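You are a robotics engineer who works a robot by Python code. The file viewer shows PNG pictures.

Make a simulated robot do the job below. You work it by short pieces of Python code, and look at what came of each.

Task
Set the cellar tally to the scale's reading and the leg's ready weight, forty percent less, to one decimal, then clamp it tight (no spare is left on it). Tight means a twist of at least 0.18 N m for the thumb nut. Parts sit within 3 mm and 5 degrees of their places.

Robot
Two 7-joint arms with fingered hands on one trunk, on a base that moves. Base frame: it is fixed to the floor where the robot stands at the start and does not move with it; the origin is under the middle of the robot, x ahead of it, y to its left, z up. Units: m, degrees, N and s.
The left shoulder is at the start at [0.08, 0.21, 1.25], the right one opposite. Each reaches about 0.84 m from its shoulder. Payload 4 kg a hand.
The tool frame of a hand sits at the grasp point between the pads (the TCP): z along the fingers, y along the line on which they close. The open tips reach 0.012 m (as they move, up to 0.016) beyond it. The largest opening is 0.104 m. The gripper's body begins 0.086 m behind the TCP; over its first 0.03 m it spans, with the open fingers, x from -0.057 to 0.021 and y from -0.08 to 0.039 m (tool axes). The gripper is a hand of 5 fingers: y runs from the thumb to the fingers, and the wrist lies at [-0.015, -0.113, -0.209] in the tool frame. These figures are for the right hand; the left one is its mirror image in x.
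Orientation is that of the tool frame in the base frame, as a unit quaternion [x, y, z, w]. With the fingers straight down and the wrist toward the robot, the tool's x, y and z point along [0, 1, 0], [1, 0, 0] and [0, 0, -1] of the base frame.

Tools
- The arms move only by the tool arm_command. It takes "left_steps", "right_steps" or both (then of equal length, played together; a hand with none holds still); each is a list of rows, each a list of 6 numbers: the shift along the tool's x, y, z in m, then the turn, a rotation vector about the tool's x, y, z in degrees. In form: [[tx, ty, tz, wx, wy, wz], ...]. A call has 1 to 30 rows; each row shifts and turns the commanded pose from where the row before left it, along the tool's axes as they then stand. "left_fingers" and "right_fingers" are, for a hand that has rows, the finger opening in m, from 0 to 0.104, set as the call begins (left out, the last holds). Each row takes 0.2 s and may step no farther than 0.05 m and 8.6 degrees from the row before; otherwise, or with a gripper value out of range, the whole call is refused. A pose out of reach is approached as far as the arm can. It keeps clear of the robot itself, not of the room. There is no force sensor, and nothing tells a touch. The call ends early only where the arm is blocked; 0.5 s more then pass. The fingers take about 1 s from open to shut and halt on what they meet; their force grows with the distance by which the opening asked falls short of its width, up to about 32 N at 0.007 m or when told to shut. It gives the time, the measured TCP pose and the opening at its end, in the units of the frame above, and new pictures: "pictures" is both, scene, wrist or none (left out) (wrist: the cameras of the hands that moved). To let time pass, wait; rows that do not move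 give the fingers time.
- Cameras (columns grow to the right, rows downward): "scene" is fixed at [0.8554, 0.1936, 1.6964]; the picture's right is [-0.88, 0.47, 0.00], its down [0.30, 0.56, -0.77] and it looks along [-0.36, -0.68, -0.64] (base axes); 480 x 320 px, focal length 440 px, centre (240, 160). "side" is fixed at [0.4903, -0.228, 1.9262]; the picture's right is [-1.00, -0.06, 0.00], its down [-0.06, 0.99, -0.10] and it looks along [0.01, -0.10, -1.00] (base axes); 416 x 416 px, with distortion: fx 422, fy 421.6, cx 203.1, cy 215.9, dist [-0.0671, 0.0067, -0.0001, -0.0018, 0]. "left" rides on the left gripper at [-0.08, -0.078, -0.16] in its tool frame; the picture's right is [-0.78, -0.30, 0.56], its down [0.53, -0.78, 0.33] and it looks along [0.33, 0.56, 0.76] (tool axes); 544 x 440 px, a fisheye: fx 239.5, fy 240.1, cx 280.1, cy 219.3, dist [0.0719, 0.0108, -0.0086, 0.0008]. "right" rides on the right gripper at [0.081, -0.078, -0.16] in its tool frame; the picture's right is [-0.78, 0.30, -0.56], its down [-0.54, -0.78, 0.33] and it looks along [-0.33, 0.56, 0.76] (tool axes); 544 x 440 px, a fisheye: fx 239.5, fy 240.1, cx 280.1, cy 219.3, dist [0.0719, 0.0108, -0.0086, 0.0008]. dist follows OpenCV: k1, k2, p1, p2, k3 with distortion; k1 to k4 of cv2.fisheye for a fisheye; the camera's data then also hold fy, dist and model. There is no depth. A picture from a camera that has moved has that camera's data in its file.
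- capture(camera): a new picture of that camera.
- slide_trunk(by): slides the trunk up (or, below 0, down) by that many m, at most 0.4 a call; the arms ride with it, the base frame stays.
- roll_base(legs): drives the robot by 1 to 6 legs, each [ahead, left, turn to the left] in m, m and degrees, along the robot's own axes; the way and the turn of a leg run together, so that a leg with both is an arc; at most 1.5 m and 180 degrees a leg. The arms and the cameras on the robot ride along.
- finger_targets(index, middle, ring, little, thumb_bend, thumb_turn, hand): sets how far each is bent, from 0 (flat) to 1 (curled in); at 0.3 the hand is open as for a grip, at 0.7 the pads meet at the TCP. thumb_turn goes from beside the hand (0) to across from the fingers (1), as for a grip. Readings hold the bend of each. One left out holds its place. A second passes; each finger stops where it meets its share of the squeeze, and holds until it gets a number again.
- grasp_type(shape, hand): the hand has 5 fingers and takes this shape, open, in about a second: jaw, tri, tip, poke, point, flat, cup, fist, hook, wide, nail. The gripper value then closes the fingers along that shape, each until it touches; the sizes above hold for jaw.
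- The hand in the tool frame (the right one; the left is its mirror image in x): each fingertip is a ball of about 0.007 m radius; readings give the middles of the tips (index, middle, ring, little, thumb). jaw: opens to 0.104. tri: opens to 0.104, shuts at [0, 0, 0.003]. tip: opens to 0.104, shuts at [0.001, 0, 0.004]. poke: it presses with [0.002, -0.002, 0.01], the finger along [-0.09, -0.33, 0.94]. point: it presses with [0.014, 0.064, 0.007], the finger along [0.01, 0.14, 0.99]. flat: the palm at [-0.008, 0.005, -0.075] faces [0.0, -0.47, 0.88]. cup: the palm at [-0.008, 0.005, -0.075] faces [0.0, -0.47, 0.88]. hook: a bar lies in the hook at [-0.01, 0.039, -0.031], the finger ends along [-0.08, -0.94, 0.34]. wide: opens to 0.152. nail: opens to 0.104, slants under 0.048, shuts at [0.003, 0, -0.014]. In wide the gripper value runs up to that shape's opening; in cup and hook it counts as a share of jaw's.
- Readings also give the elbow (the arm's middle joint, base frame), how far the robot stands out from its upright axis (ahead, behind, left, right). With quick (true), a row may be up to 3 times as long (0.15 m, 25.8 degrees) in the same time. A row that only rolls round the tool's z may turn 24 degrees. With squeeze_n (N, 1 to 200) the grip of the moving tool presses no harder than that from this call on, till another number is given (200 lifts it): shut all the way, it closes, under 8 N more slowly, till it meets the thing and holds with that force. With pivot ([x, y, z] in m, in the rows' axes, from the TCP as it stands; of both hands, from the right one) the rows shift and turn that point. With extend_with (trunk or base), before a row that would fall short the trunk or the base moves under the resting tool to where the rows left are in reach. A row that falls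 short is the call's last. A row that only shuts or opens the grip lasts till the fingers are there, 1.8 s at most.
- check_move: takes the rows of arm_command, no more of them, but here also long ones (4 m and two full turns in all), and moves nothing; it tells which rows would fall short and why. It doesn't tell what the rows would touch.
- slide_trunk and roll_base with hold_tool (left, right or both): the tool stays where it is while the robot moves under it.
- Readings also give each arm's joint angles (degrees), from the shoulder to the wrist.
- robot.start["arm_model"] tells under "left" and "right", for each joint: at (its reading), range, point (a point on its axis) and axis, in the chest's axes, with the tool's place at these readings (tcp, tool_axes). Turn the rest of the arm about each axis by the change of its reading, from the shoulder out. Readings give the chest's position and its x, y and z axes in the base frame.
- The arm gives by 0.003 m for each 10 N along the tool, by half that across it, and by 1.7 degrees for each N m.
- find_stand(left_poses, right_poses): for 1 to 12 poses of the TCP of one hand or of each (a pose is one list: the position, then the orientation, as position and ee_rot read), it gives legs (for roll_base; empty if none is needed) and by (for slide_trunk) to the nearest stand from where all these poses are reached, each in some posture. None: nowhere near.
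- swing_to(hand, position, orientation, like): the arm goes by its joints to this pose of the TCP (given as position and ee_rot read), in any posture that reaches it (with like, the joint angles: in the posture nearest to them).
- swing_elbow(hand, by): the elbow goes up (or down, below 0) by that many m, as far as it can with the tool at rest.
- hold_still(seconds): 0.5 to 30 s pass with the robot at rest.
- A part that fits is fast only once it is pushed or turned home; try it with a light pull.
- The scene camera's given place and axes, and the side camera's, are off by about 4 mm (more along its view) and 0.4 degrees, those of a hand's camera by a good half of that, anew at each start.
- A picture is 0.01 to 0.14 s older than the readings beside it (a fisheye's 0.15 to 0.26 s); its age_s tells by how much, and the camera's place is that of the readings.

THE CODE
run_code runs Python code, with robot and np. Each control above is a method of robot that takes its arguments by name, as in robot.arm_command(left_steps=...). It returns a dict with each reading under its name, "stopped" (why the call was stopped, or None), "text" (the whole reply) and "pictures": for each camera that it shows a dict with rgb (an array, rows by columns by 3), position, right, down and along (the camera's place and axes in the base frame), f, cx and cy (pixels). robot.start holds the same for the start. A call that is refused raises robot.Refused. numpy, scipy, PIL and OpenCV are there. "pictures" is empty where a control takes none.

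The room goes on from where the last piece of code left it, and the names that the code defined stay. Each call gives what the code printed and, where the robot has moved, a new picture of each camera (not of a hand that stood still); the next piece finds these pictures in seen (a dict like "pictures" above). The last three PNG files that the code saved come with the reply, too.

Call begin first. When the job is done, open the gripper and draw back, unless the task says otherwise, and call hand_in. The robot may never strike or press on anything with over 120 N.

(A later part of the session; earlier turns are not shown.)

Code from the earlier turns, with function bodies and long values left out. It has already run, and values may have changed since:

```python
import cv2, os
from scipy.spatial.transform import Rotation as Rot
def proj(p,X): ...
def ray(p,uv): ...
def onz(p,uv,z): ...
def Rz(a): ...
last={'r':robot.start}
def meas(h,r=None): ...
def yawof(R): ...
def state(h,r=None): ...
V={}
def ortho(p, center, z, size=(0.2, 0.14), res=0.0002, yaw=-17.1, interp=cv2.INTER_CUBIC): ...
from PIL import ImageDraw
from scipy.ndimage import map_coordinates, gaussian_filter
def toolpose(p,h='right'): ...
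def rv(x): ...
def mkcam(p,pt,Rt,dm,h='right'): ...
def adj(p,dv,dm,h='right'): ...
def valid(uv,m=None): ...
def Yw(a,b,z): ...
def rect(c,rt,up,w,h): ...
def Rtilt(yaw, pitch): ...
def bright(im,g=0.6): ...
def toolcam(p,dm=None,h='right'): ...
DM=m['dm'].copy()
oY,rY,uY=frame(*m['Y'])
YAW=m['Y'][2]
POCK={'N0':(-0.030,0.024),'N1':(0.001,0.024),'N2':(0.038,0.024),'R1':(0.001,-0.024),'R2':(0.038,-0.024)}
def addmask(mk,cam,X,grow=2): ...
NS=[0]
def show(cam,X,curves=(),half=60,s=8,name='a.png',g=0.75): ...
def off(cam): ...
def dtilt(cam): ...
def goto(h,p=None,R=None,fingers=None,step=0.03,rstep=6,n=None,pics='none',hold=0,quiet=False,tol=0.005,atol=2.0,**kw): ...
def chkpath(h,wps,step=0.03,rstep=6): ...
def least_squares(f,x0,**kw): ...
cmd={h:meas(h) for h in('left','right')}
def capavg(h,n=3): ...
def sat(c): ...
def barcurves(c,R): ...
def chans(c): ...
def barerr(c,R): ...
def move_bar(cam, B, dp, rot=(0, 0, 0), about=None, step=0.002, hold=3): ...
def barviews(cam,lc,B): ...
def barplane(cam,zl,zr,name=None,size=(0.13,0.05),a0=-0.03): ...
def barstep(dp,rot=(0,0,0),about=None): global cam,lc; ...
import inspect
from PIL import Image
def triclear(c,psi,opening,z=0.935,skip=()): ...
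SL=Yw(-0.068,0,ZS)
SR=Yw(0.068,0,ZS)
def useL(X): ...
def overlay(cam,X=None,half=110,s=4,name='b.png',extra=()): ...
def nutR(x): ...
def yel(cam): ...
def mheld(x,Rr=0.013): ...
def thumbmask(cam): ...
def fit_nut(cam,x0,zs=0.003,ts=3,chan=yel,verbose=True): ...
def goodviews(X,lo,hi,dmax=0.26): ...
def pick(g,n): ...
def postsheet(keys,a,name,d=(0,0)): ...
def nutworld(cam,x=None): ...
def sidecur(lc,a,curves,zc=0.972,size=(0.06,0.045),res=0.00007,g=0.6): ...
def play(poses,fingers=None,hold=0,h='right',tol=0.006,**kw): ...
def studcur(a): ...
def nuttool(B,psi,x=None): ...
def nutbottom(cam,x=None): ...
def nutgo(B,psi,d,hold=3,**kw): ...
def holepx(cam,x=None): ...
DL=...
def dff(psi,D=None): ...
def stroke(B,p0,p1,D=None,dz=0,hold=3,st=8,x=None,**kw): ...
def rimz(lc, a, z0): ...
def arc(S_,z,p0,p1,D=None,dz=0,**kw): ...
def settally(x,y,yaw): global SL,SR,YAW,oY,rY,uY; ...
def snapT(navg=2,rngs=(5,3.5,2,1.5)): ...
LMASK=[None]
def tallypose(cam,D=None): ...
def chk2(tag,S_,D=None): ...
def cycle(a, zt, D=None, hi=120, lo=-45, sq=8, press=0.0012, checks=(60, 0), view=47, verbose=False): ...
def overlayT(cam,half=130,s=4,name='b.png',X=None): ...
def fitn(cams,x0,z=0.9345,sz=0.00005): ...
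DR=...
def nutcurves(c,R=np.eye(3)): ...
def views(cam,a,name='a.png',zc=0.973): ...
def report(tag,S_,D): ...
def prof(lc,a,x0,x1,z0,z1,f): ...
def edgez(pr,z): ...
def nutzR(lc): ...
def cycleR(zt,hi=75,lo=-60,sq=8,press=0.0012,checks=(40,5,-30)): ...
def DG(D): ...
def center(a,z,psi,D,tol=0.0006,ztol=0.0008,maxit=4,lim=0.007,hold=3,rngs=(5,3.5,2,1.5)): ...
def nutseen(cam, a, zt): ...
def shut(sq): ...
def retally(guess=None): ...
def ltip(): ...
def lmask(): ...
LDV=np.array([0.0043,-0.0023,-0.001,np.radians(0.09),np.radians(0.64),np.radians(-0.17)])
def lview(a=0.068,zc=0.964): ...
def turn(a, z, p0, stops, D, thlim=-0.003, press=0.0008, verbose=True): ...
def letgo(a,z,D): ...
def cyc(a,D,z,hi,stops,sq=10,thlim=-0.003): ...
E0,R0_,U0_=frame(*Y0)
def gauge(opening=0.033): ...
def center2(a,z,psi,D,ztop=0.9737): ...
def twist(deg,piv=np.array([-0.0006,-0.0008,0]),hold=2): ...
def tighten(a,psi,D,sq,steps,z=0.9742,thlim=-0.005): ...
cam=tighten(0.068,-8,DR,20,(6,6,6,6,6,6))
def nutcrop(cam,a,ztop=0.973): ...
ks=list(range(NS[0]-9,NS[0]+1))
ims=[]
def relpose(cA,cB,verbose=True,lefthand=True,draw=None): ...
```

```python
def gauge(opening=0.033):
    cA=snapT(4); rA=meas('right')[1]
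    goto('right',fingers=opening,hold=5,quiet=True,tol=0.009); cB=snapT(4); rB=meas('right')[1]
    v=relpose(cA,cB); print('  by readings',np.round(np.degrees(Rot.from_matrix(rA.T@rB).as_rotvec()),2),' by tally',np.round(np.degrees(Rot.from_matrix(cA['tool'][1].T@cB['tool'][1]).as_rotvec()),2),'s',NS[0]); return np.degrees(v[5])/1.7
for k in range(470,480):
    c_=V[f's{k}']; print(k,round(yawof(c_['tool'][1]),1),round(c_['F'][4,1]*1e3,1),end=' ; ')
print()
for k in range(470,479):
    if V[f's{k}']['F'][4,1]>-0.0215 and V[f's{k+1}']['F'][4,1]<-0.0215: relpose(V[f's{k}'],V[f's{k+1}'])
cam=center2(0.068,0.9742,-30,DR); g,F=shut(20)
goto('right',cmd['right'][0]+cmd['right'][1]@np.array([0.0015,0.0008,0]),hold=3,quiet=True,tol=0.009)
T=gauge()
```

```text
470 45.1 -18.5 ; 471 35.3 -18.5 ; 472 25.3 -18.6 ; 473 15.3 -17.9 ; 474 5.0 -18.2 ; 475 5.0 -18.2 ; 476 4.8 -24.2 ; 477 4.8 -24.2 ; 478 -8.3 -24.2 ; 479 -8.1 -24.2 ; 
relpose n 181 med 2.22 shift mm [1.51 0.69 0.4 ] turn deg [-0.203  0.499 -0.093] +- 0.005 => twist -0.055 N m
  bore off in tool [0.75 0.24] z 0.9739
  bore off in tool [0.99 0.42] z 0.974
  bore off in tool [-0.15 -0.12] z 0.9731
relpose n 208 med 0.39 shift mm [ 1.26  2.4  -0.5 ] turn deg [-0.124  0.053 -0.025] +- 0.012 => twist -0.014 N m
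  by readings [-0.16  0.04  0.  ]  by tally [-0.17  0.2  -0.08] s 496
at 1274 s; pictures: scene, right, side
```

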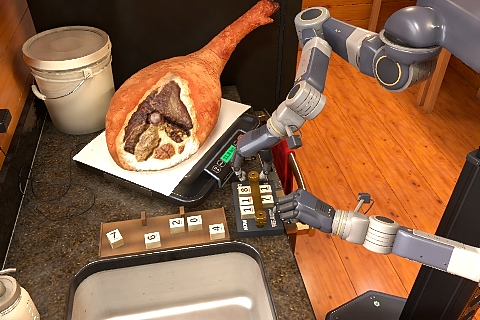

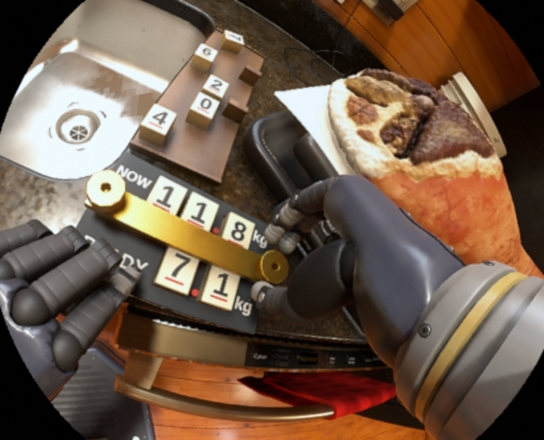

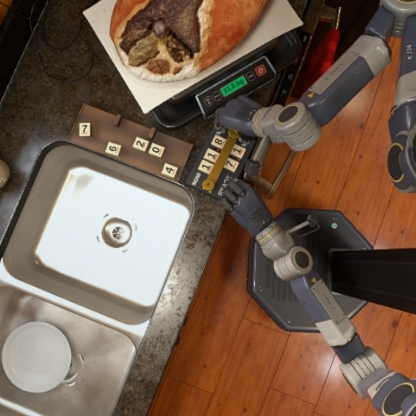

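```python
cam=snapT(); G=[off(cam)[0]-dff(yawof(cmd['right'][1]),DR)]
k0=NS[0]
cam=tighten(0.068,-30,DR,24,(5,5,5))
T=gauge()
def strip(ks,a):
    ims=[]
    for k in ks:
        c_=V[f's{k}']; im,c=nutcrop(c_,a); im=bright(Image.fromarray(im),0.7); ImageDraw.Draw(im).text((3,3),f"{k} yaw {yawof(c_['tool'][1]):.1f}",fill='white'); ims.append(np.array(im))
    return np.hstack(ims)
Image.fromarray(strip([489,NS[0]-6,NS[0]-2,NS[0]],0.068)).save('a.png')
```

```text
bore off in tool [0.47 0.75] z 0.9738
  bore off in tool [0.47 0.17] z 0.9746
shut 0.0162 [  9.7  14.    3.5 -10.1  14.    3.7   0.  -15.9   2.9]
  0: lag -0.01 shift [ 0.2 -1.2  0.8] tips [  9.7  14.    3.5 -10.1  14.    3.7   0.  -15.9   2.9] bore [273.3 261.5]
  5: lag 0.46 shift [ 1.2 -1.2  0.6] tips [  8.5  14.5   3.6  -9.6  14.6   2.9  -2.  -17.1   3.4] bore [274.1 262. ]
  10: lag 0.44 shift [ 1.6 -0.7  0.5] tips [  6.7  14.5   4.1  -9.3  14.8   2.9  -2.  -17.1   3.4] bore [274.3 263. ]
  15: lag 0.45 shift [ 0.8 -0.5  0.3] tips [  6.7  14.5   4.1  -7.8  15.1   3.1  -3.5 -16.6   2.9] bore [273.3 262.7]
relpose n 234 med 0.4 shift mm [-0.66  0.84 -0.86] turn deg [-0.098 -0.036  0.35 ] +- 0.005 => twist 0.206 N m
  by readings [-0.15  0.06  0.36]  by tally [-0.08 -0.2   0.37] s 506
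at 1287 s; pictures: scene, right, side, a.png
```

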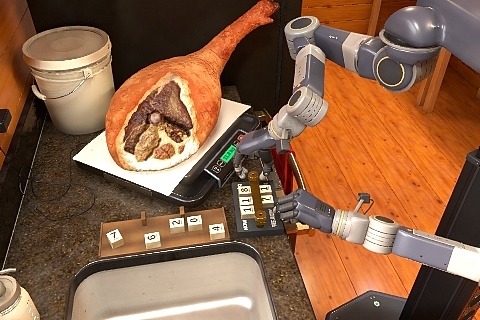

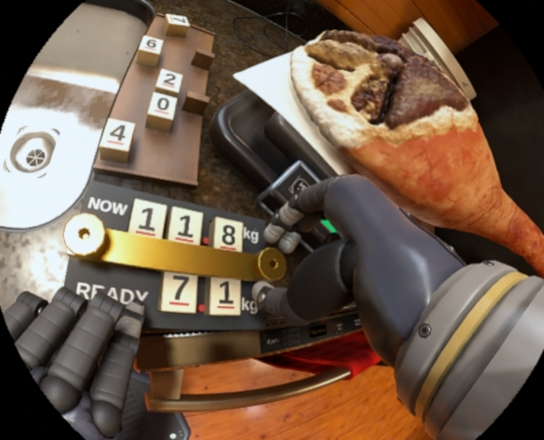

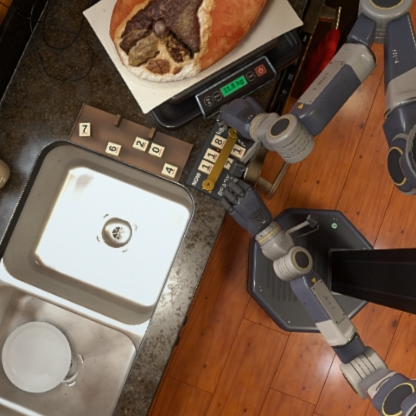

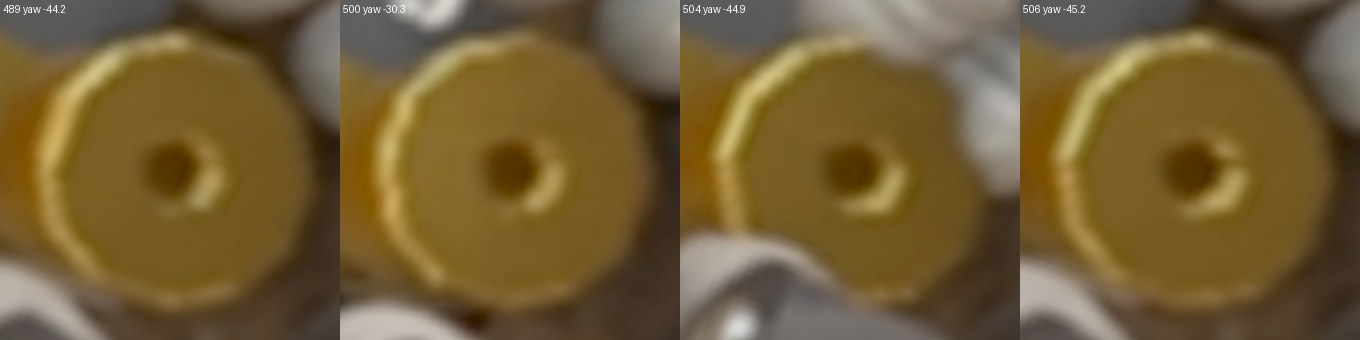

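```python
cam=snapT(); G=[off(cam)[0]-dff(yawof(cmd['right'][1]),DR)]
kprev=NS[0]
cam=tighten(0.068,-33,DR,200,(4,4,4),z=0.9738,thlim=-0.0045)
T=gauge()
Image.fromarray(strip([489,kprev,NS[0]-2,NS[0]],0.068)).save('a.png')
```

```text
bore off in tool [0.71 0.57] z 0.9734
  bore off in tool [-0.05 -0.26] z 0.9738
shut 0.0163 [  7.9  16.5   3.8  -8.2  13.8   3.    0.2 -17.7   2.4]
  0: lag -0.16 shift [-1.4 -1.3  0.8] tips [  7.9  16.5   3.8  -8.2  13.8   3.    0.2 -17.7   2.4] bore [272.5 260.9]
  4: lag 0.05 shift [-0.8 -1.3  0.5] tips [  7.9  16.5   3.8  -8.2  13.8   3.   -1.2 -18.1   1.6] bore [273.2 261.3]
  8: lag -0.12 shift [-0.4 -1.1  0.5] tips [  7.4  15.4   3.3  -8.2  13.8   3.   -2.7 -15.7   0.9] bore [273.4 261.8]
  12: lag 0.01 shift [-0.1 -1.1  0.4] tips [  7.4  15.4   3.3  -8.2  13.8   3.   -2.7 -15.7   0.9] bore [273.5 262.1]
relpose n 246 med 0.36 shift mm [-0.1   1.39 -0.4 ] turn deg [-0.015 -0.085  0.206] +- 0.007 => twist 0.121 N m
  by readings [ 0.04 -0.11  0.21]  by tally [ 0.01 -0.01  0.14] s 516
at 1298 s; pictures: scene, side, a.png
```

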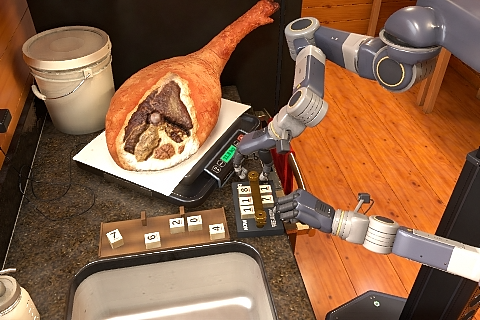

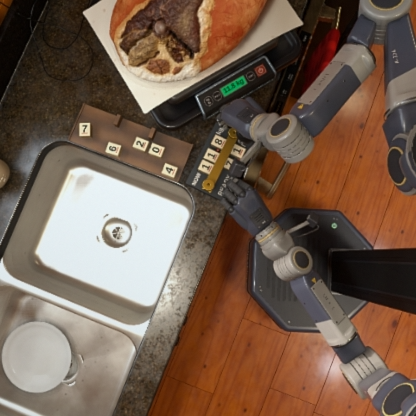

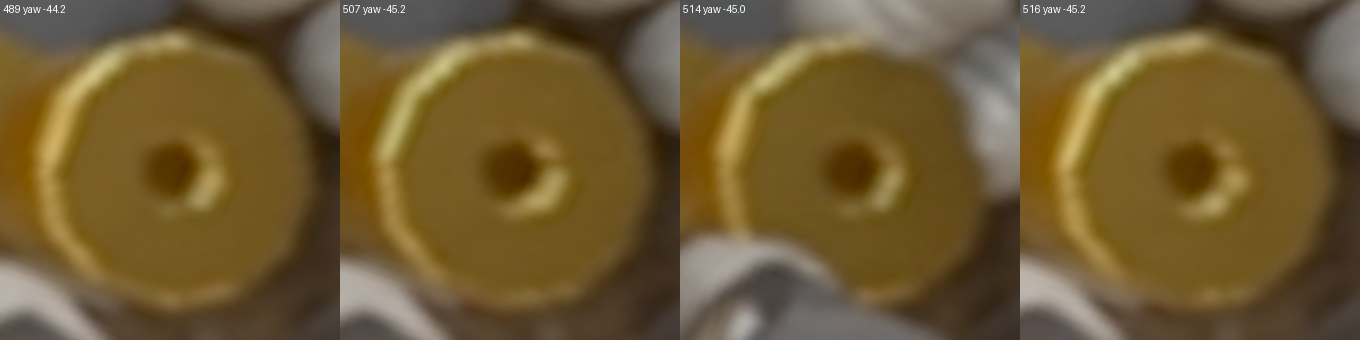

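```python
def nutphase(cam,a,N=10,ztop=0.9728,plot=False):
    c=onz(cam,holepx(cam,np.r_[cam['tool'][1].T@(Yw(a,0,ztop)-cam['tool'][0]),0,0,0]),ztop)
    th=np.radians(np.arange(0,360,2.)); rr=np.arange(0.009,0.0171,0.00005)
    X=c+np.stack([np.outer(np.cos(th),rr),np.outer(np.sin(th),rr),np.zeros((len(th),len(rr)))],-1)
    uv=proj(cam,X.reshape(-1,3)); im=cam['rgb'].astype(float); Y=im[...,0]+im[...,1]-1.2*im[...,2]
    P=map_coordinates(Y,[uv[:,1],uv[:,0]],order=3).reshape(len(th),len(rr)); g=P[:,:-16]-P[:,16:]; rm=rr[8:-8]
    w=np.clip(g-0.7*g.max(1,keepdims=True),0,None); r=(w*rm).sum(1)/np.maximum(w.sum(1),1e-9); gm=g.max(1)
    pt,Rt=cam['tool']; ok=gm>8
    E=c+np.c_[np.cos(th),np.sin(th),0*th]*0.013; uvE=proj(cam,E); tm=thumbmask(cam); ok&=valid(uvE,tm)
    for f in cam['F'][:2]: ok&=np.linalg.norm(E[:,:2]-(pt+Rt@f)[:2],axis=1)>0.0085
    out={}
    for n in ([N] if N else (8,10,12,14,16)):
        A=np.c_[np.ones(len(th)),*[fn(k*th) for k in(1,2,3) for fn in(np.cos,np.sin)],np.cos(n*th),np.sin(n*th)]
        s=least_squares(lambda x:np.r_[(A[ok]@x-r[ok]*1e3)/0.12,x[3:7]/0.4],np.r_[13,np.zeros(8)],loss='cauchy'); x=s.x
        out[n]=(round(float(np.hypot(*x[-2:])),3),round(float(np.degrees(np.arctan2(x[-1],x[-2]))/n%(360/n)),1),int(ok.sum()))
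    return out
for k in (480,489,507,516): print(k,nutphase(V[f's{k}'],0.068,None))
print('left',nutphase(V['s516'],-0.068,None))
```

```text
480 {8: (0.087, 10.5, 180), 10: (0.065, 25.7, 180), 12: (0.158, 11.9, 180), 14: (0.066, 4.3, 180), 16: (0.076, 2.5, 180)}
489 {8: (0.054, 6.6, 180), 10: (0.036, 29.7, 180), 12: (0.134, 26.2, 180), 14: (0.045, 1.9, 180), 16: (0.005, 11.7, 180)}
507 {8: (0.041, 5.2, 180), 10: (0.071, 27.7, 180), 12: (0.163, 24.7, 180), 14: (0.075, 25.5, 180), 16: (0.041, 14.8, 180)}
516 {8: (0.095, 6.2, 180), 10: (0.081, 25.1, 180), 12: (0.169, 25.1, 180), 14: (0.053, 1.1, 180), 16: (0.047, 20.4, 180)}
left {8: (0.036, 36.4, 180), 10: (0.097, 28.1, 180), 12: (0.172, 19.9, 180), 14: (0.08, 16.7, 180), 16: (0.062, 10.6, 180)}
at 1298 s; pictures: none, as the robot has not moved
```

```python
print([(k,nutphase(V[f's{k}'],0.068,12)[12]) for k in range(480,490)])
goto('right',cmd['right'][0]+[0,0,0.03],step=0.008,hold=0,quiet=True,squeeze_n=20)
goto('right',cmd['right'][0],60,hold=2,quiet=True)
cam=snapT(); G=[off(cam)[0]-dff(60,DR)]
p=SL+[0,0,0.04]-off(cam)[0]
print(chkpath('right',[(p,72),(p-[0,0,0.032],72),(p-[0,0,0.032],35)]))
goto('right',p,72,step=0.015,hold=3); cam=snapT(); print(cam['n'],cam['med'],np.round(off(cam)[0]*1e3,1),np.round(dtilt(cam),2)); state('left')
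overlayT(cam,half=120,s=4,X=SL)
```

```text
[(480, (0.158, 11.9, 180)), (481, (0.174, 12.2, 82)), (482, (0.092, 14.2, 89)), (483, (0.131, 13.5, 92)), (484, (0.16, 11.8, 91)), (485, (0.185, 6.0, 83)), (486, (0.122, 0.5, 81)), (487, (0.134, 25.6, 80)), (488, (0.136, 25.5, 81)), (489, (0.134, 26.2, 180))]
every row is in reach
right t=1306.6 p=[ 0.4937 -0.3902  1.0044] yaw=71.4 tilt=0.2 gap=0.0341 err_mm=[ 4.4  0.3 -1.1] err_deg=[-0.1   0.13 -0.64] q=[66.5, 85.2, -94.2, 99.4, 110.2, -58.8, -45.9] stop=None
80 0.44469967770133195 [ 0.7  1.  -0.9] [ 0.02  0.28 -0.26]
left t=1306.6 p=[ 0.4367 -0.4037  0.9439] yaw=-47.5 tilt=55.5 gap=0.0002 err_mm=[-0.1 -0.9  5.5] err_deg=[-0.56 -0.1   0.36] q=[52.2, -3.1, -105.5, 88.4, -124.3, -6.6, 121.5] stop=None
at 1307 s; pictures: scene, right, side, b.png
```

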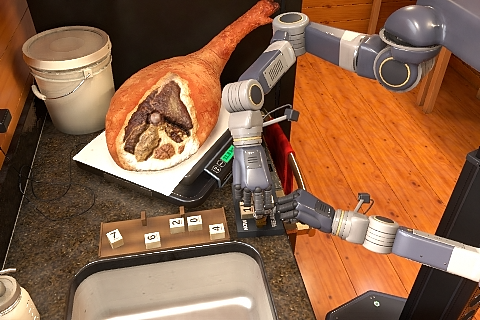

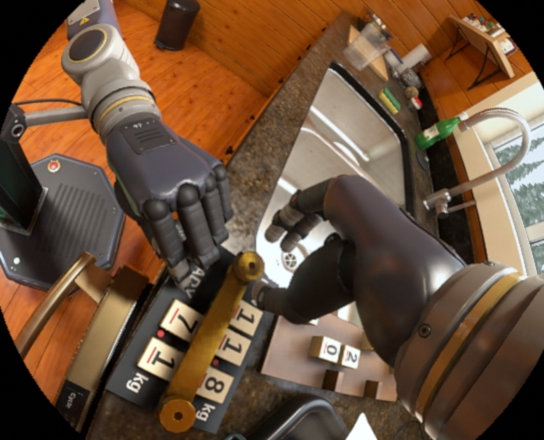

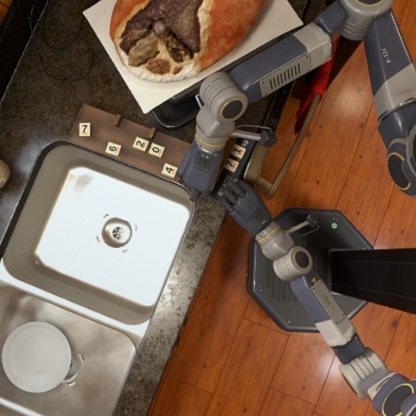

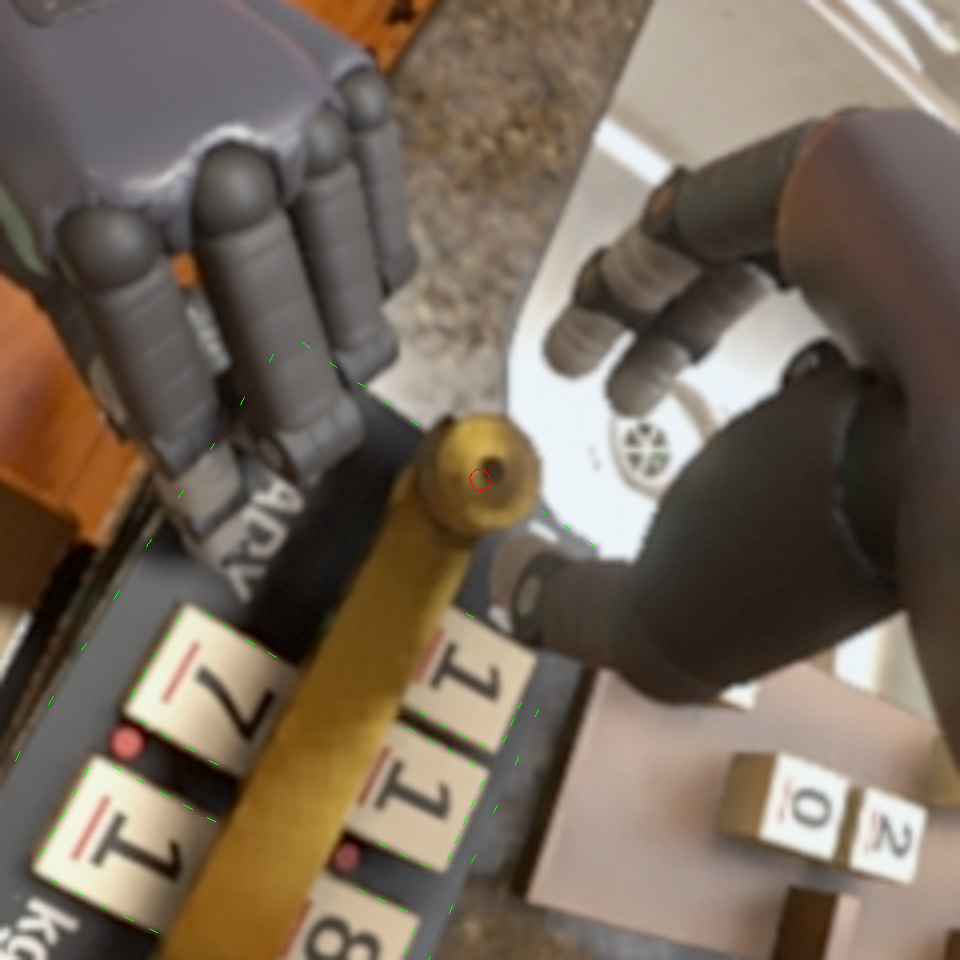

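```python
G=[off(cam)[0]-dff(72,DL)]
cam=center(-0.068,0.992,74,DL,tol=0.001,ztol=0.001); cam=center(-0.068,0.983,74,DL,tol=0.001,ztol=0.001)
k0=NS[0]
cam=tighten(-0.068,74,DL,20,(6,6,6,6,6,6))
k1=NS[0]; T=gauge()
print([(k,round(yawof(V[f's{k}']['tool'][1])),nutphase(V[f's{k}'],-0.068,12)[12]) for k in range(k0,NS[0]+1)])
Image.fromarray(strip([k0,k1-3,k1,NS[0]],-0.068)).save('a.png'); state('left')
```

```text
bore off in tool [1.19 0.71] z 0.9744
  bore off in tool [1.05 0.11] z 0.9739
  bore off in tool [-0.06  0.22] z 0.9745
shut 0.0185 [  8.   15.2   3.   -8.4  16.    3.5   1.5 -16.5   2.9]
  0: lag -0.06 shift [ 0.4 -0.8 -0.1] tips [  8.   15.2   3.   -8.4  16.    3.5   1.5 -16.5   2.9] bore [273.7 261.9]
  6: lag 0.19 shift [ 1.2 -0.3  0.1] tips [  7.2  13.7   3.2  -8.4  16.    3.5  -1.4 -18.1   3.7] bore [274.2 263.3]
  12: lag 0.35 shift [ 1.2 -0.5  0.2] tips [  8.3  14.3   2.1  -8.4  16.    3.5  -1.4 -16.5   2.9] bore [274.4 263.1]
  18: lag 0.41 shift [ 1.2 -0.6  0.1] tips [ 10.4  13.9   2.4  -9.1  15.    3.   -1.4 -16.5   2.9] bore [274.2 263. ]
  24: lag 0.63 shift [ 1.7 -0.6  0.6] tips [  9.4  14.    2.7  -9.1  15.    3.   -0.6 -16.9   3.1] bore [274.9 263.4]
  30: lag 0.61 shift [ 1.6 -0.7  0.8] tips [  9.4  14.    2.7  -9.1  15.7   3.3  -0.6 -16.9   2.4] bore [274.9 263.4]
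  36: lag 0.53 shift [ 1.7 -0.7  0.5] tips [  9.4  14.    2.7  -9.1  15.7   3.3   1.2 -17.2   2.5] bore [274.9 263.2]
relpose n 96 med 0.4 shift mm [-1.65  0.98  3.34] turn deg [-0.461 -0.071  0.403] +- 0.013 => twist 0.237 N m
  by readings [-0.05 -0.1   0.36]  by tally [ 0.1  -0.02  0.54] s 534
[(521, 74, (0.22, 23.0, 169)), (522, 74, (0.255, 21.5, 160)), (523, 74, (0.244, 21.7, 159)), (524, 74, (0.108, 21.9, 152)), (525, 74, (0.16, 21.7, 158)), (526, 74, (0.262, 28.6, 82)), (527, 68, (0.25, 24.9, 92)), (528, 62, (0.189, 29.8, 86)), (529, 56, (0.209, 22.8, 87)), (530, 50, (0.206, 15.8, 88)), (531, 44, (0.12, 9.4, 91)), (532, 38, (0.121, 1.7, 91)), (533, 38, (0.112, 2.0, 91)), (534, 38, (0.144, 4.8, 180))]
left t=1325.3 p=[ 0.4375 -0.4025  0.9442] yaw=-47.6 tilt=55.6 gap=0.0002 err_mm=[0.7 0.3 5.8] err_deg=[-0.68 -0.09  0.2 ] q=[51.1, -3.5, -104.0, 88.8, -122.9, -6.0, 119.7] stop=None
at 1325 s; pictures: scene, right, side, a.png
```

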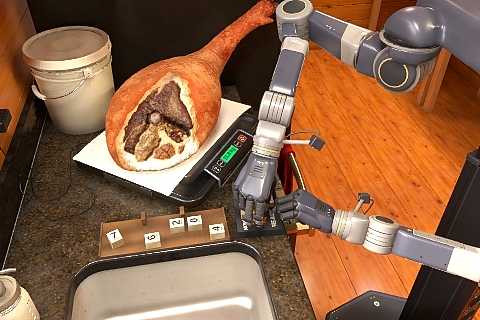

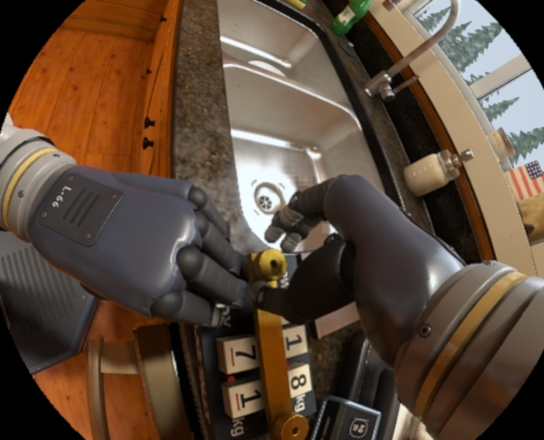

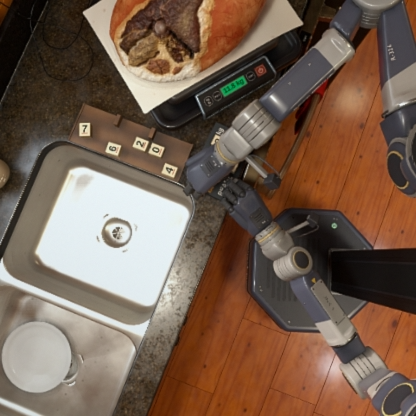

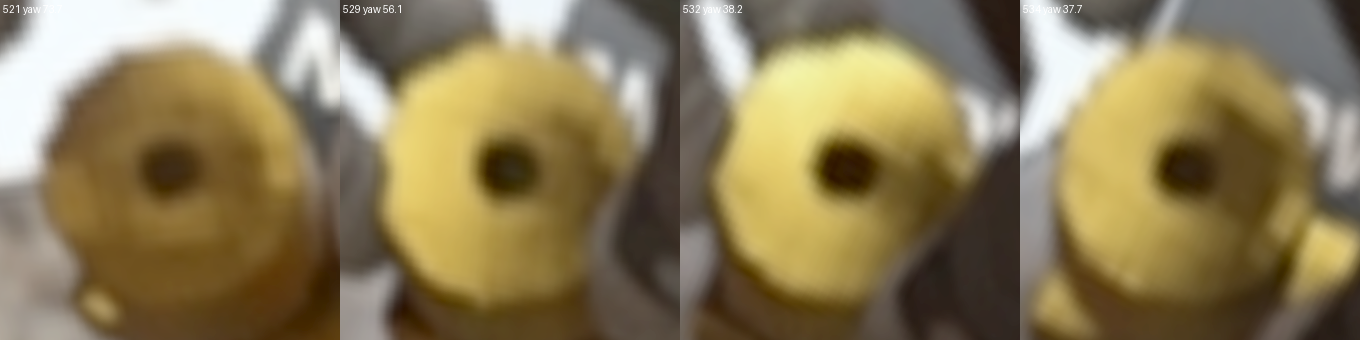

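```python
src=inspect.getsource(relpose)
src=src.replace("return np.c_[(r-J*k[:,None])/s0,k].ravel()","return np.r_[np.c_[(r-J*k[:,None])/s0,k].ravel(),np.tile((v[:3]-v0[:3])/0.0004,6)]").replace("    def f(v):","    v0=np.r_[Rt.T@(cB['tool'][0]-pt),Rot.from_matrix(Rt.T@cB['tool'][1]).as_rotvec()]\n    def f(v):").replace("least_squares(f,np.zeros(6)","least_squares(f,v0").replace("s.fun.reshape(-1,3)","s.fun[:-18].reshape(-1,3)")
exec(src.replace('def relpose','def relpose2'))
relpose2(V['s533'],V['s534']); relpose2(V['s488'],V['s489']); relpose=relpose2
cam=snapT(); G=[off(cam)[0]-dff(yawof(cmd['right'][1]),DL)]
k0=NS[0]
cam=tighten(-0.068,78,DL,22,(6,6,6,6,6))
k1=NS[0]; T=gauge()
print([(k,round(yawof(V[f's{k}']['tool'][1])),nutphase(V[f's{k}'],-0.068,12)[12]) for k in range(k0,NS[0]+1)])
```

```text
relpose n 96 med 0.35 shift mm [-0.14  1.11 -0.36] turn deg [ 0.01  -0.051  0.599] +- 0.025 => twist 0.352 N m
relpose n 237 med 0.46 shift mm [ 1.62  0.84 -0.44] turn deg [ 0.071 -0.011  0.485] +- 0.011 => twist 0.285 N m
  bore off in tool [1.25 1.47] z 0.9738
  bore off in tool [0.4  0.94] z 0.9734
  bore off in tool [ 0.48 -0.25] z 0.9739
shut 0.0175 [  9.   14.7   4.   -9.   12.8   2.    0.5 -16.5   2.7]
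  0: lag -0.10 shift [-0.6 -1.2  0.1] tips [  9.   14.7   4.   -9.   12.8   2.    0.5 -16.5   2.7] bore [272.6 261.8]
  6: lag 0.04 shift [-0.1 -1.1 -0.1] tips [  9.   14.7   4.   -9.3  14.7   2.5  -2.4 -16.6   1.7] bore [272.8 262.1]
  12: lag 0.39 shift [ 0.2 -0.9  0.6] tips [  8.5  14.3   3.4 -10.   14.2   2.1  -3.2 -17.2   2.6] bore [273.3 262.8]
  18: lag 0.50 shift [ 0.1 -0.9  0.4] tips [ 10.1  13.3   2.9 -10.2  13.8   3.1  -3.2 -17.2   2.6] bore [273.2 262.9]
  24: lag 0.27 shift [-1.4 -0.8  0.5] tips [  9.1  15.2   3.7  -9.4  13.1   1.9  -1.7 -17.5   1.9] bore [271.9 262.1]
  30: lag 0.23 shift [-2.3 -1.   1.1] tips [  9.1  15.2   3.7  -9.4  11.1   2.1  -1.7 -17.5   1.9] bore [271.1 261.4]
relpose n 107 med 0.33 shift mm [ 2.92  1.59 -0.28] turn deg [-0.073  0.202  0.506] +- 0.02 => twist 0.297 N m
  by readings [-0.07  0.15  0.36]  by tally [-0.12  0.2   0.45] s 548
[(535, 38, (0.122, 4.7, 180)), (536, 78, (0.105, 8.4, 169)), (537, 78, (0.299, 2.5, 149)), (538, 78, (0.098, 7.8, 168)), (539, 78, (0.166, 8.2, 175)), (540, 78, (0.995, 24.8, 121)), (541, 78, (0.232, 4.3, 75)), (542, 72, (0.197, 3.3, 88)), (543, 66, (0.205, 27.7, 78)), (544, 61, (0.155, 6.0, 90)), (545, 54, (0.139, 26.1, 88)), (546, 48, (0.164, 28.3, 86)), (547, 48, (0.038, 21.2, 86)), (548, 48, (0.028, 22.9, 180))]
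at 1343 s; pictures: scene, right, side
```

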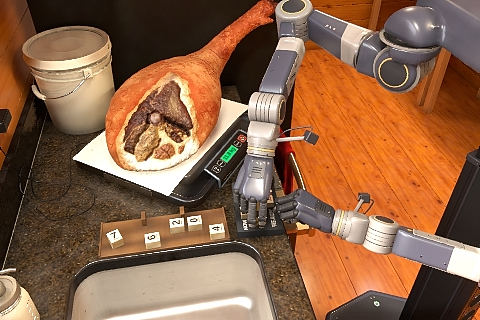

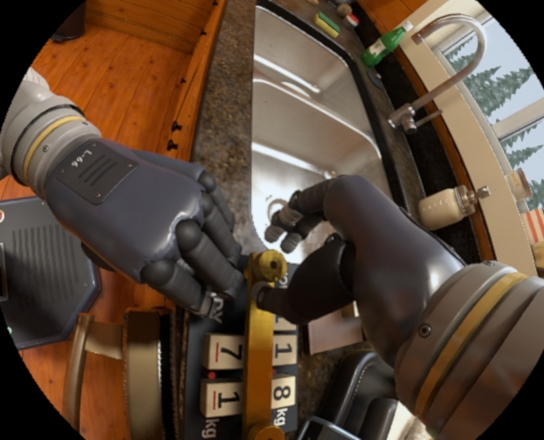

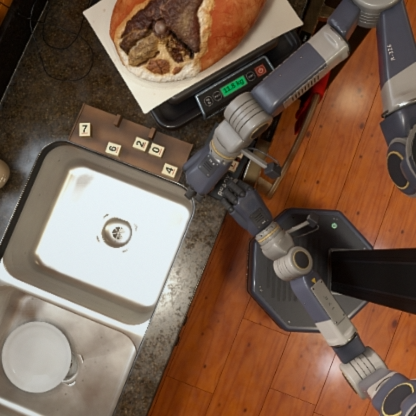

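```python
goto('right',cmd['right'][0]+[0,0,0.032],step=0.008,hold=0,quiet=True,tol=0.009)
goto('right',cmd['right'][0]+SR-SL,step=0.015,hold=0,quiet=True,tol=0.009)
goto('right',cmd['right'][0],-6,hold=3,quiet=True,tol=0.009)
cam=snapT(); G=[off(cam)[0]-dff(-6,DR)]; print(cam['n'],cam['med'],np.round(off(cam)[0]*1e3,1),np.round(dtilt(cam),2))
cam=center(0.068,0.992,-6,DR,tol=0.001,ztol=0.001); cam=center(0.068,0.983,-6,DR,tol=0.001,ztol=0.001)
k0=NS[0]
cam=tighten(0.068,-6,DR,20,(6,6,6,6,6,6))
k1=NS[0]; T=gauge()
print([(k,round(yawof(V[f's{k}']['tool'][1])),nutphase(V[f's{k}'],0.068,12)[12][:2]) for k in range(k0,NS[0]+1)])
```

```text
80 0.35380455918619524 [-1.1  2.1 -0. ] [-0.07  0.11 -0.2 ]
  bore off in tool [ 1.28 -0.07] z 0.9745
  bore off in tool [0.16 0.59] z 0.9739
  bore off in tool [-0.28  0.54] z 0.9744
shut 0.0206 [  7.8  15.6   3.  -10.2  15.3   3.2   0.9 -17.4   2.2]
  0: lag -0.05 shift [ 0.2 -0.9  0.7] tips [  7.8  15.6   3.  -10.2  15.3   3.2   0.9 -17.4   2.2] bore [274.3 261.9]
  6: lag 0.15 shift [ 0.9 -0.5  0.8] tips [  7.8  15.6   3.   -9.1  14.8   3.2  -1.1 -17.6   1.4] bore [274.8 262.3]
  12: lag 0.18 shift [ 1.3 -0.2  0.8] tips [  9.   14.2   2.3  -8.8  16.1   3.3  -1.6 -17.8   2.3] bore [274.8 262.9]
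  18: lag 0.42 shift [ 0.7 -0.4  0.8] tips [  9.   14.2   2.3  -8.8  16.1   3.3  -0.7 -16.    1.5] bore [274.3 262.4]
  24: lag 0.56 shift [ 1.7 -0.1  1. ] tips [  9.3  13.1   2.9  -8.8  16.1   3.3  -0.5 -17.1   2.4] bore [275.2 263. ]
  30: lag 0.57 shift [ 2.1 -0.2  0.7] tips [  9.3  13.1   2.9  -8.8  16.1   3.3  -0.5 -17.1   2.4] bore [275.5 263.2]
  36: lag 0.56 shift [ 2.3 -0.1  0.9] tips [  9.3  13.1   2.9  -8.8  16.1   3.3  -0.5 -17.1   2.4] bore [275.8 263.3]
relpose n 226 med 0.48 shift mm [-1.69  1.92 -0.86] turn deg [0.075 0.195 0.661] +- 0.008 => twist 0.389 N m
  by readings [-0.05  0.1   0.51]  by tally [-0.15  0.12  0.66] s 564
[(551, -6, (0.113, 22.3)), (552, -6, (0.094, 28.2)), (553, -6, (0.075, 24.5)), (554, -6, (0.152, 26.1)), (555, -6, (0.131, 27.0)), (556, -6, (0.081, 3.6)), (557, -12, (0.139, 24.5)), (558, -18, (0.159, 26.4)), (559, -24, (0.097, 22.9)), (560, -30, (0.047, 26.7)), (561, -36, (0.065, 24.2)), (562, -42, (0.103, 16.8)), (563, -42, (0.154, 15.9)), (564, -42, (0.125, 18.6))]
at 1368 s; pictures: scene, right, side
```

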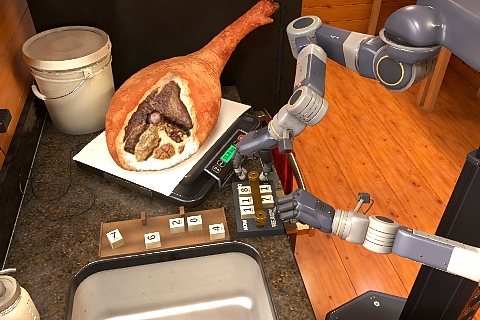

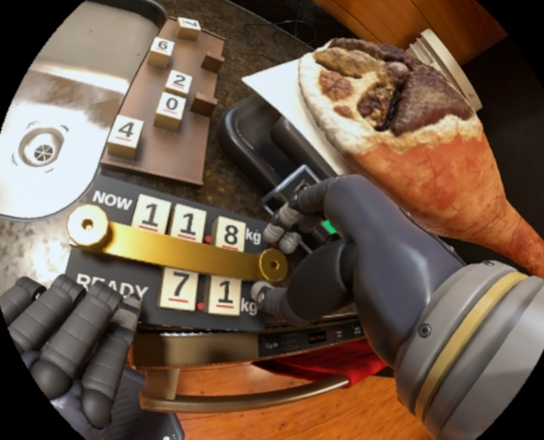

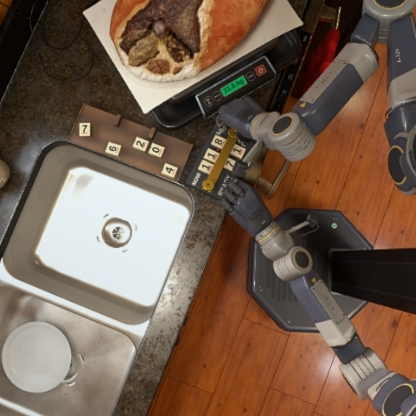

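```python
goto('right',cmd['right'][0]+[0,0,0.04],step=0.008,hold=0,quiet=True,tol=0.009)
goto('left',cmd['left'][0]+[0,0,0.008],step=0.002,hold=1,quiet=True,tol=0.009)
goto('left',cmd['left'][0]+[-0.012,0.014,0.025],step=0.008,hold=0,quiet=True,tol=0.009)
goto('left',[0.44,-0.30,1.0],step=0.015,hold=2,tol=0.009); LMASK[0]=None
goto('right',[0.445,-0.55,1.03],-10,hold=3,tol=0.009)
cam=snapT(4); print(cam['n'],cam['med'],np.round(off(cam)[0]*1e3,1),np.round(dtilt(cam),2))
im=ortho(cam,oY,0.951,size=(0.2,0.14),res=0.0002,yaw=YAW); im=bright(Image.fromarray(im),0.8); d=ImageDraw.Draw(im)
for k,(a,b) in POCK.items(): d.rectangle([500+(a-0.013)/0.0002,350-(b+0.016)/0.0002,500+(a+0.013)/0.0002,350-(b-0.016)/0.0002],outline='lime')
im.save('a.png')
lcl=adj(capavg('left',4),LDV,np.zeros(6),'left'); show(lcl,Yw(0,0,0.95),[],half=100,s=5,name='b.png')
```

```text
left t=1373.3 p=[ 0.4392 -0.2994  0.9986] yaw=-47.7 tilt=55.1 gap=0.0002 err_mm=[-0.8  0.6 -1.4] err_deg=[-0.16  0.    0.25] q=[16.2, -19.2, -42.8, 110.8, -111.5, 24.5, 100.5] stop=None
right t=1375.8 p=[ 0.4448 -0.5481  1.0278] yaw=-10.4 tilt=0.3 gap=0.0346 err_mm=[-0.2  1.9 -2.2] err_deg=[ 0.03  0.32 -0.39] q=[97.3, 90.0, -92.7, 124.3, 63.4, -59.6, 44.9] stop=None
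95 0.43962893585401075 [ 0.2  1.  -1.4] [ 0.1   0.2  -0.58]
at 1376 s; pictures: scene, right, left, side, a.png, b.png
```

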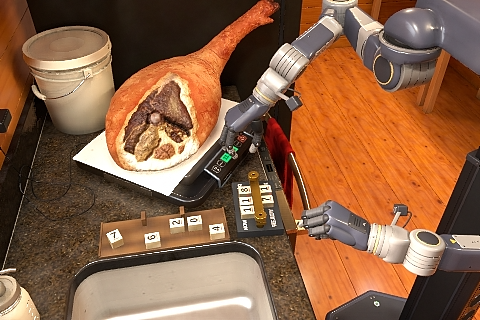

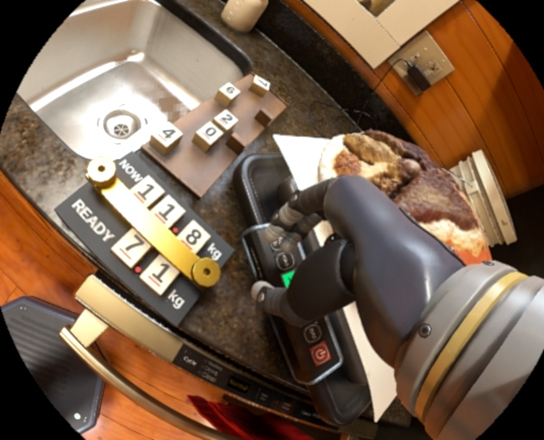

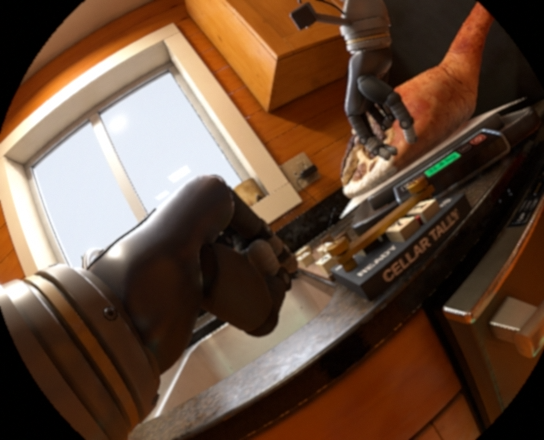

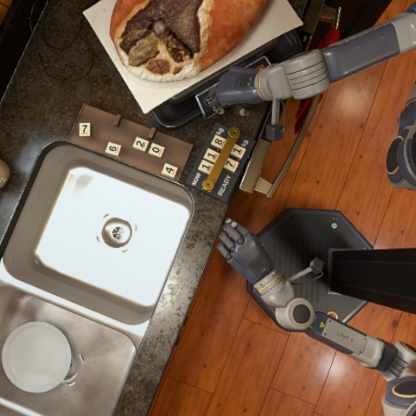

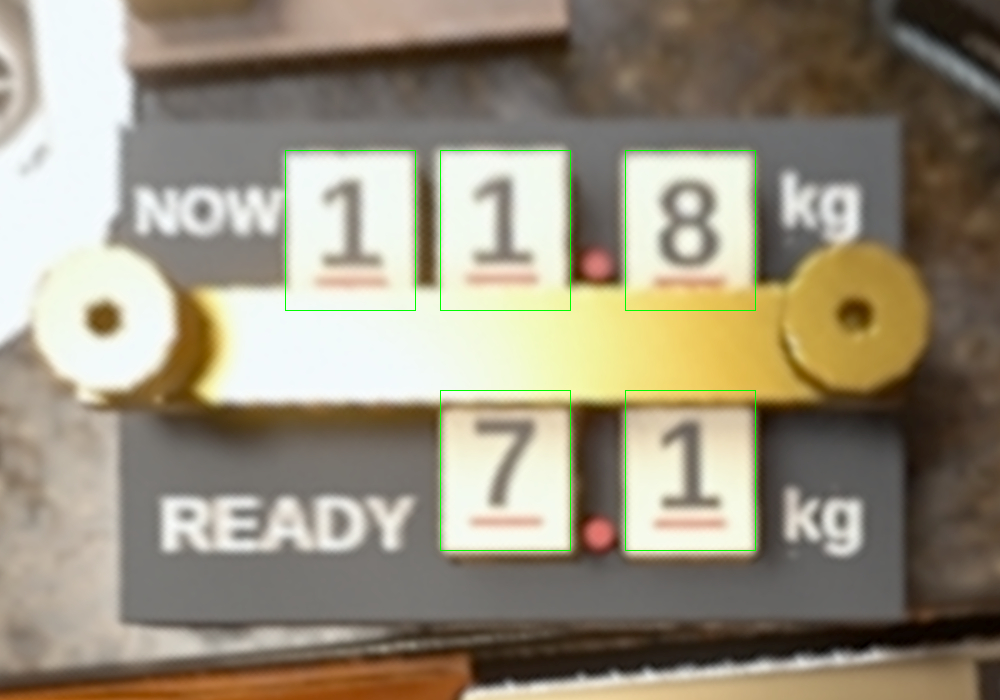

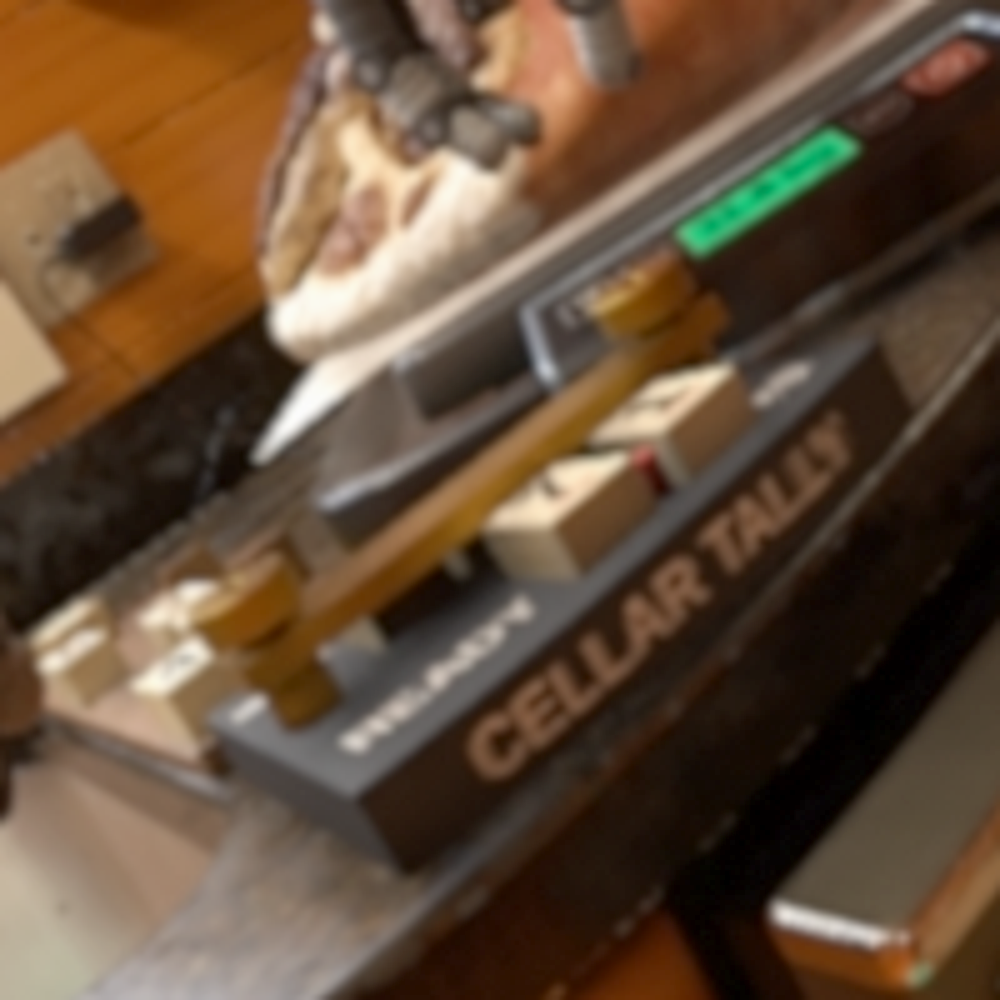

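```python
print(chkpath('left',[([0.44,-0.18,1.06],cmd['left'][1]),([0.45,0.05,1.12],Rtilt(-15,35))]))
goto('left',[0.44,-0.18,1.06],step=0.03,quiet=True,tol=0.012)
goto('left',[0.45,0.05,1.12],Rtilt(-15,35),step=0.03,hold=1,tol=0.012)
r=robot.grasp_type(shape='jaw',hand='left'); last['r']=r
print(chkpath('right',[([0.43,-0.53,1.10],-10),([0.39,-0.50,1.16],-5)]))
goto('right',[0.43,-0.53,1.10],-10,step=0.02,quiet=True,tol=0.012)
goto('right',[0.39,-0.50,1.16],-5,fingers=0.09,step=0.02,hold=4,tol=0.012)
r=robot.hold_still(seconds=2); last['r']=r; print(r['left_finger_gap'],r['right_finger_gap'])
p=capavg('right',4); c0=adj(p,np.zeros(6),DM)
Image.fromarray(c0['rgb']).resize((1088,880),Image.BICUBIC).save('a.png')
s1=capavg('scene',2); Image.fromarray(np.hstack([robot.start['pictures']['scene']['rgb'],s1['rgb']])).resize((1440,480),Image.BICUBIC).save('b.png')
s2=capavg('side',2); Image.fromarray(np.hstack([robot.start['pictures']['side']['rgb'],s2['rgb']])).resize((1248,624),Image.BICUBIC).save('c.png')
```

```text
every row is in reach
left t=1379.7 p=[0.4484 0.0507 1.1191] yaw=-14.7 tilt=35.4 gap=0.0002 err_mm=[-1.6  0.7 -0.9] err_deg=[-0.34 -0.33  0.25] q=[36.8, 9.1, 4.6, 142.3, -127.9, 91.2, 156.4] stop=None
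every row is in reach
right t=1384.5 p=[ 0.3905 -0.4967  1.156 ] yaw=-5.5 tilt=0.3 gap=0.0901 err_mm=[ 0.5  3.3 -4. ] err_deg=[-0.25 -0.07 -0.51] q=[99.4, 95.5, -56.2, 131.7, 92.6, -83.0, 41.6] stop=None
0.0976 0.0901
at 1389 s; pictures: scene, right, left, side, a.png, b.png, c.png
```

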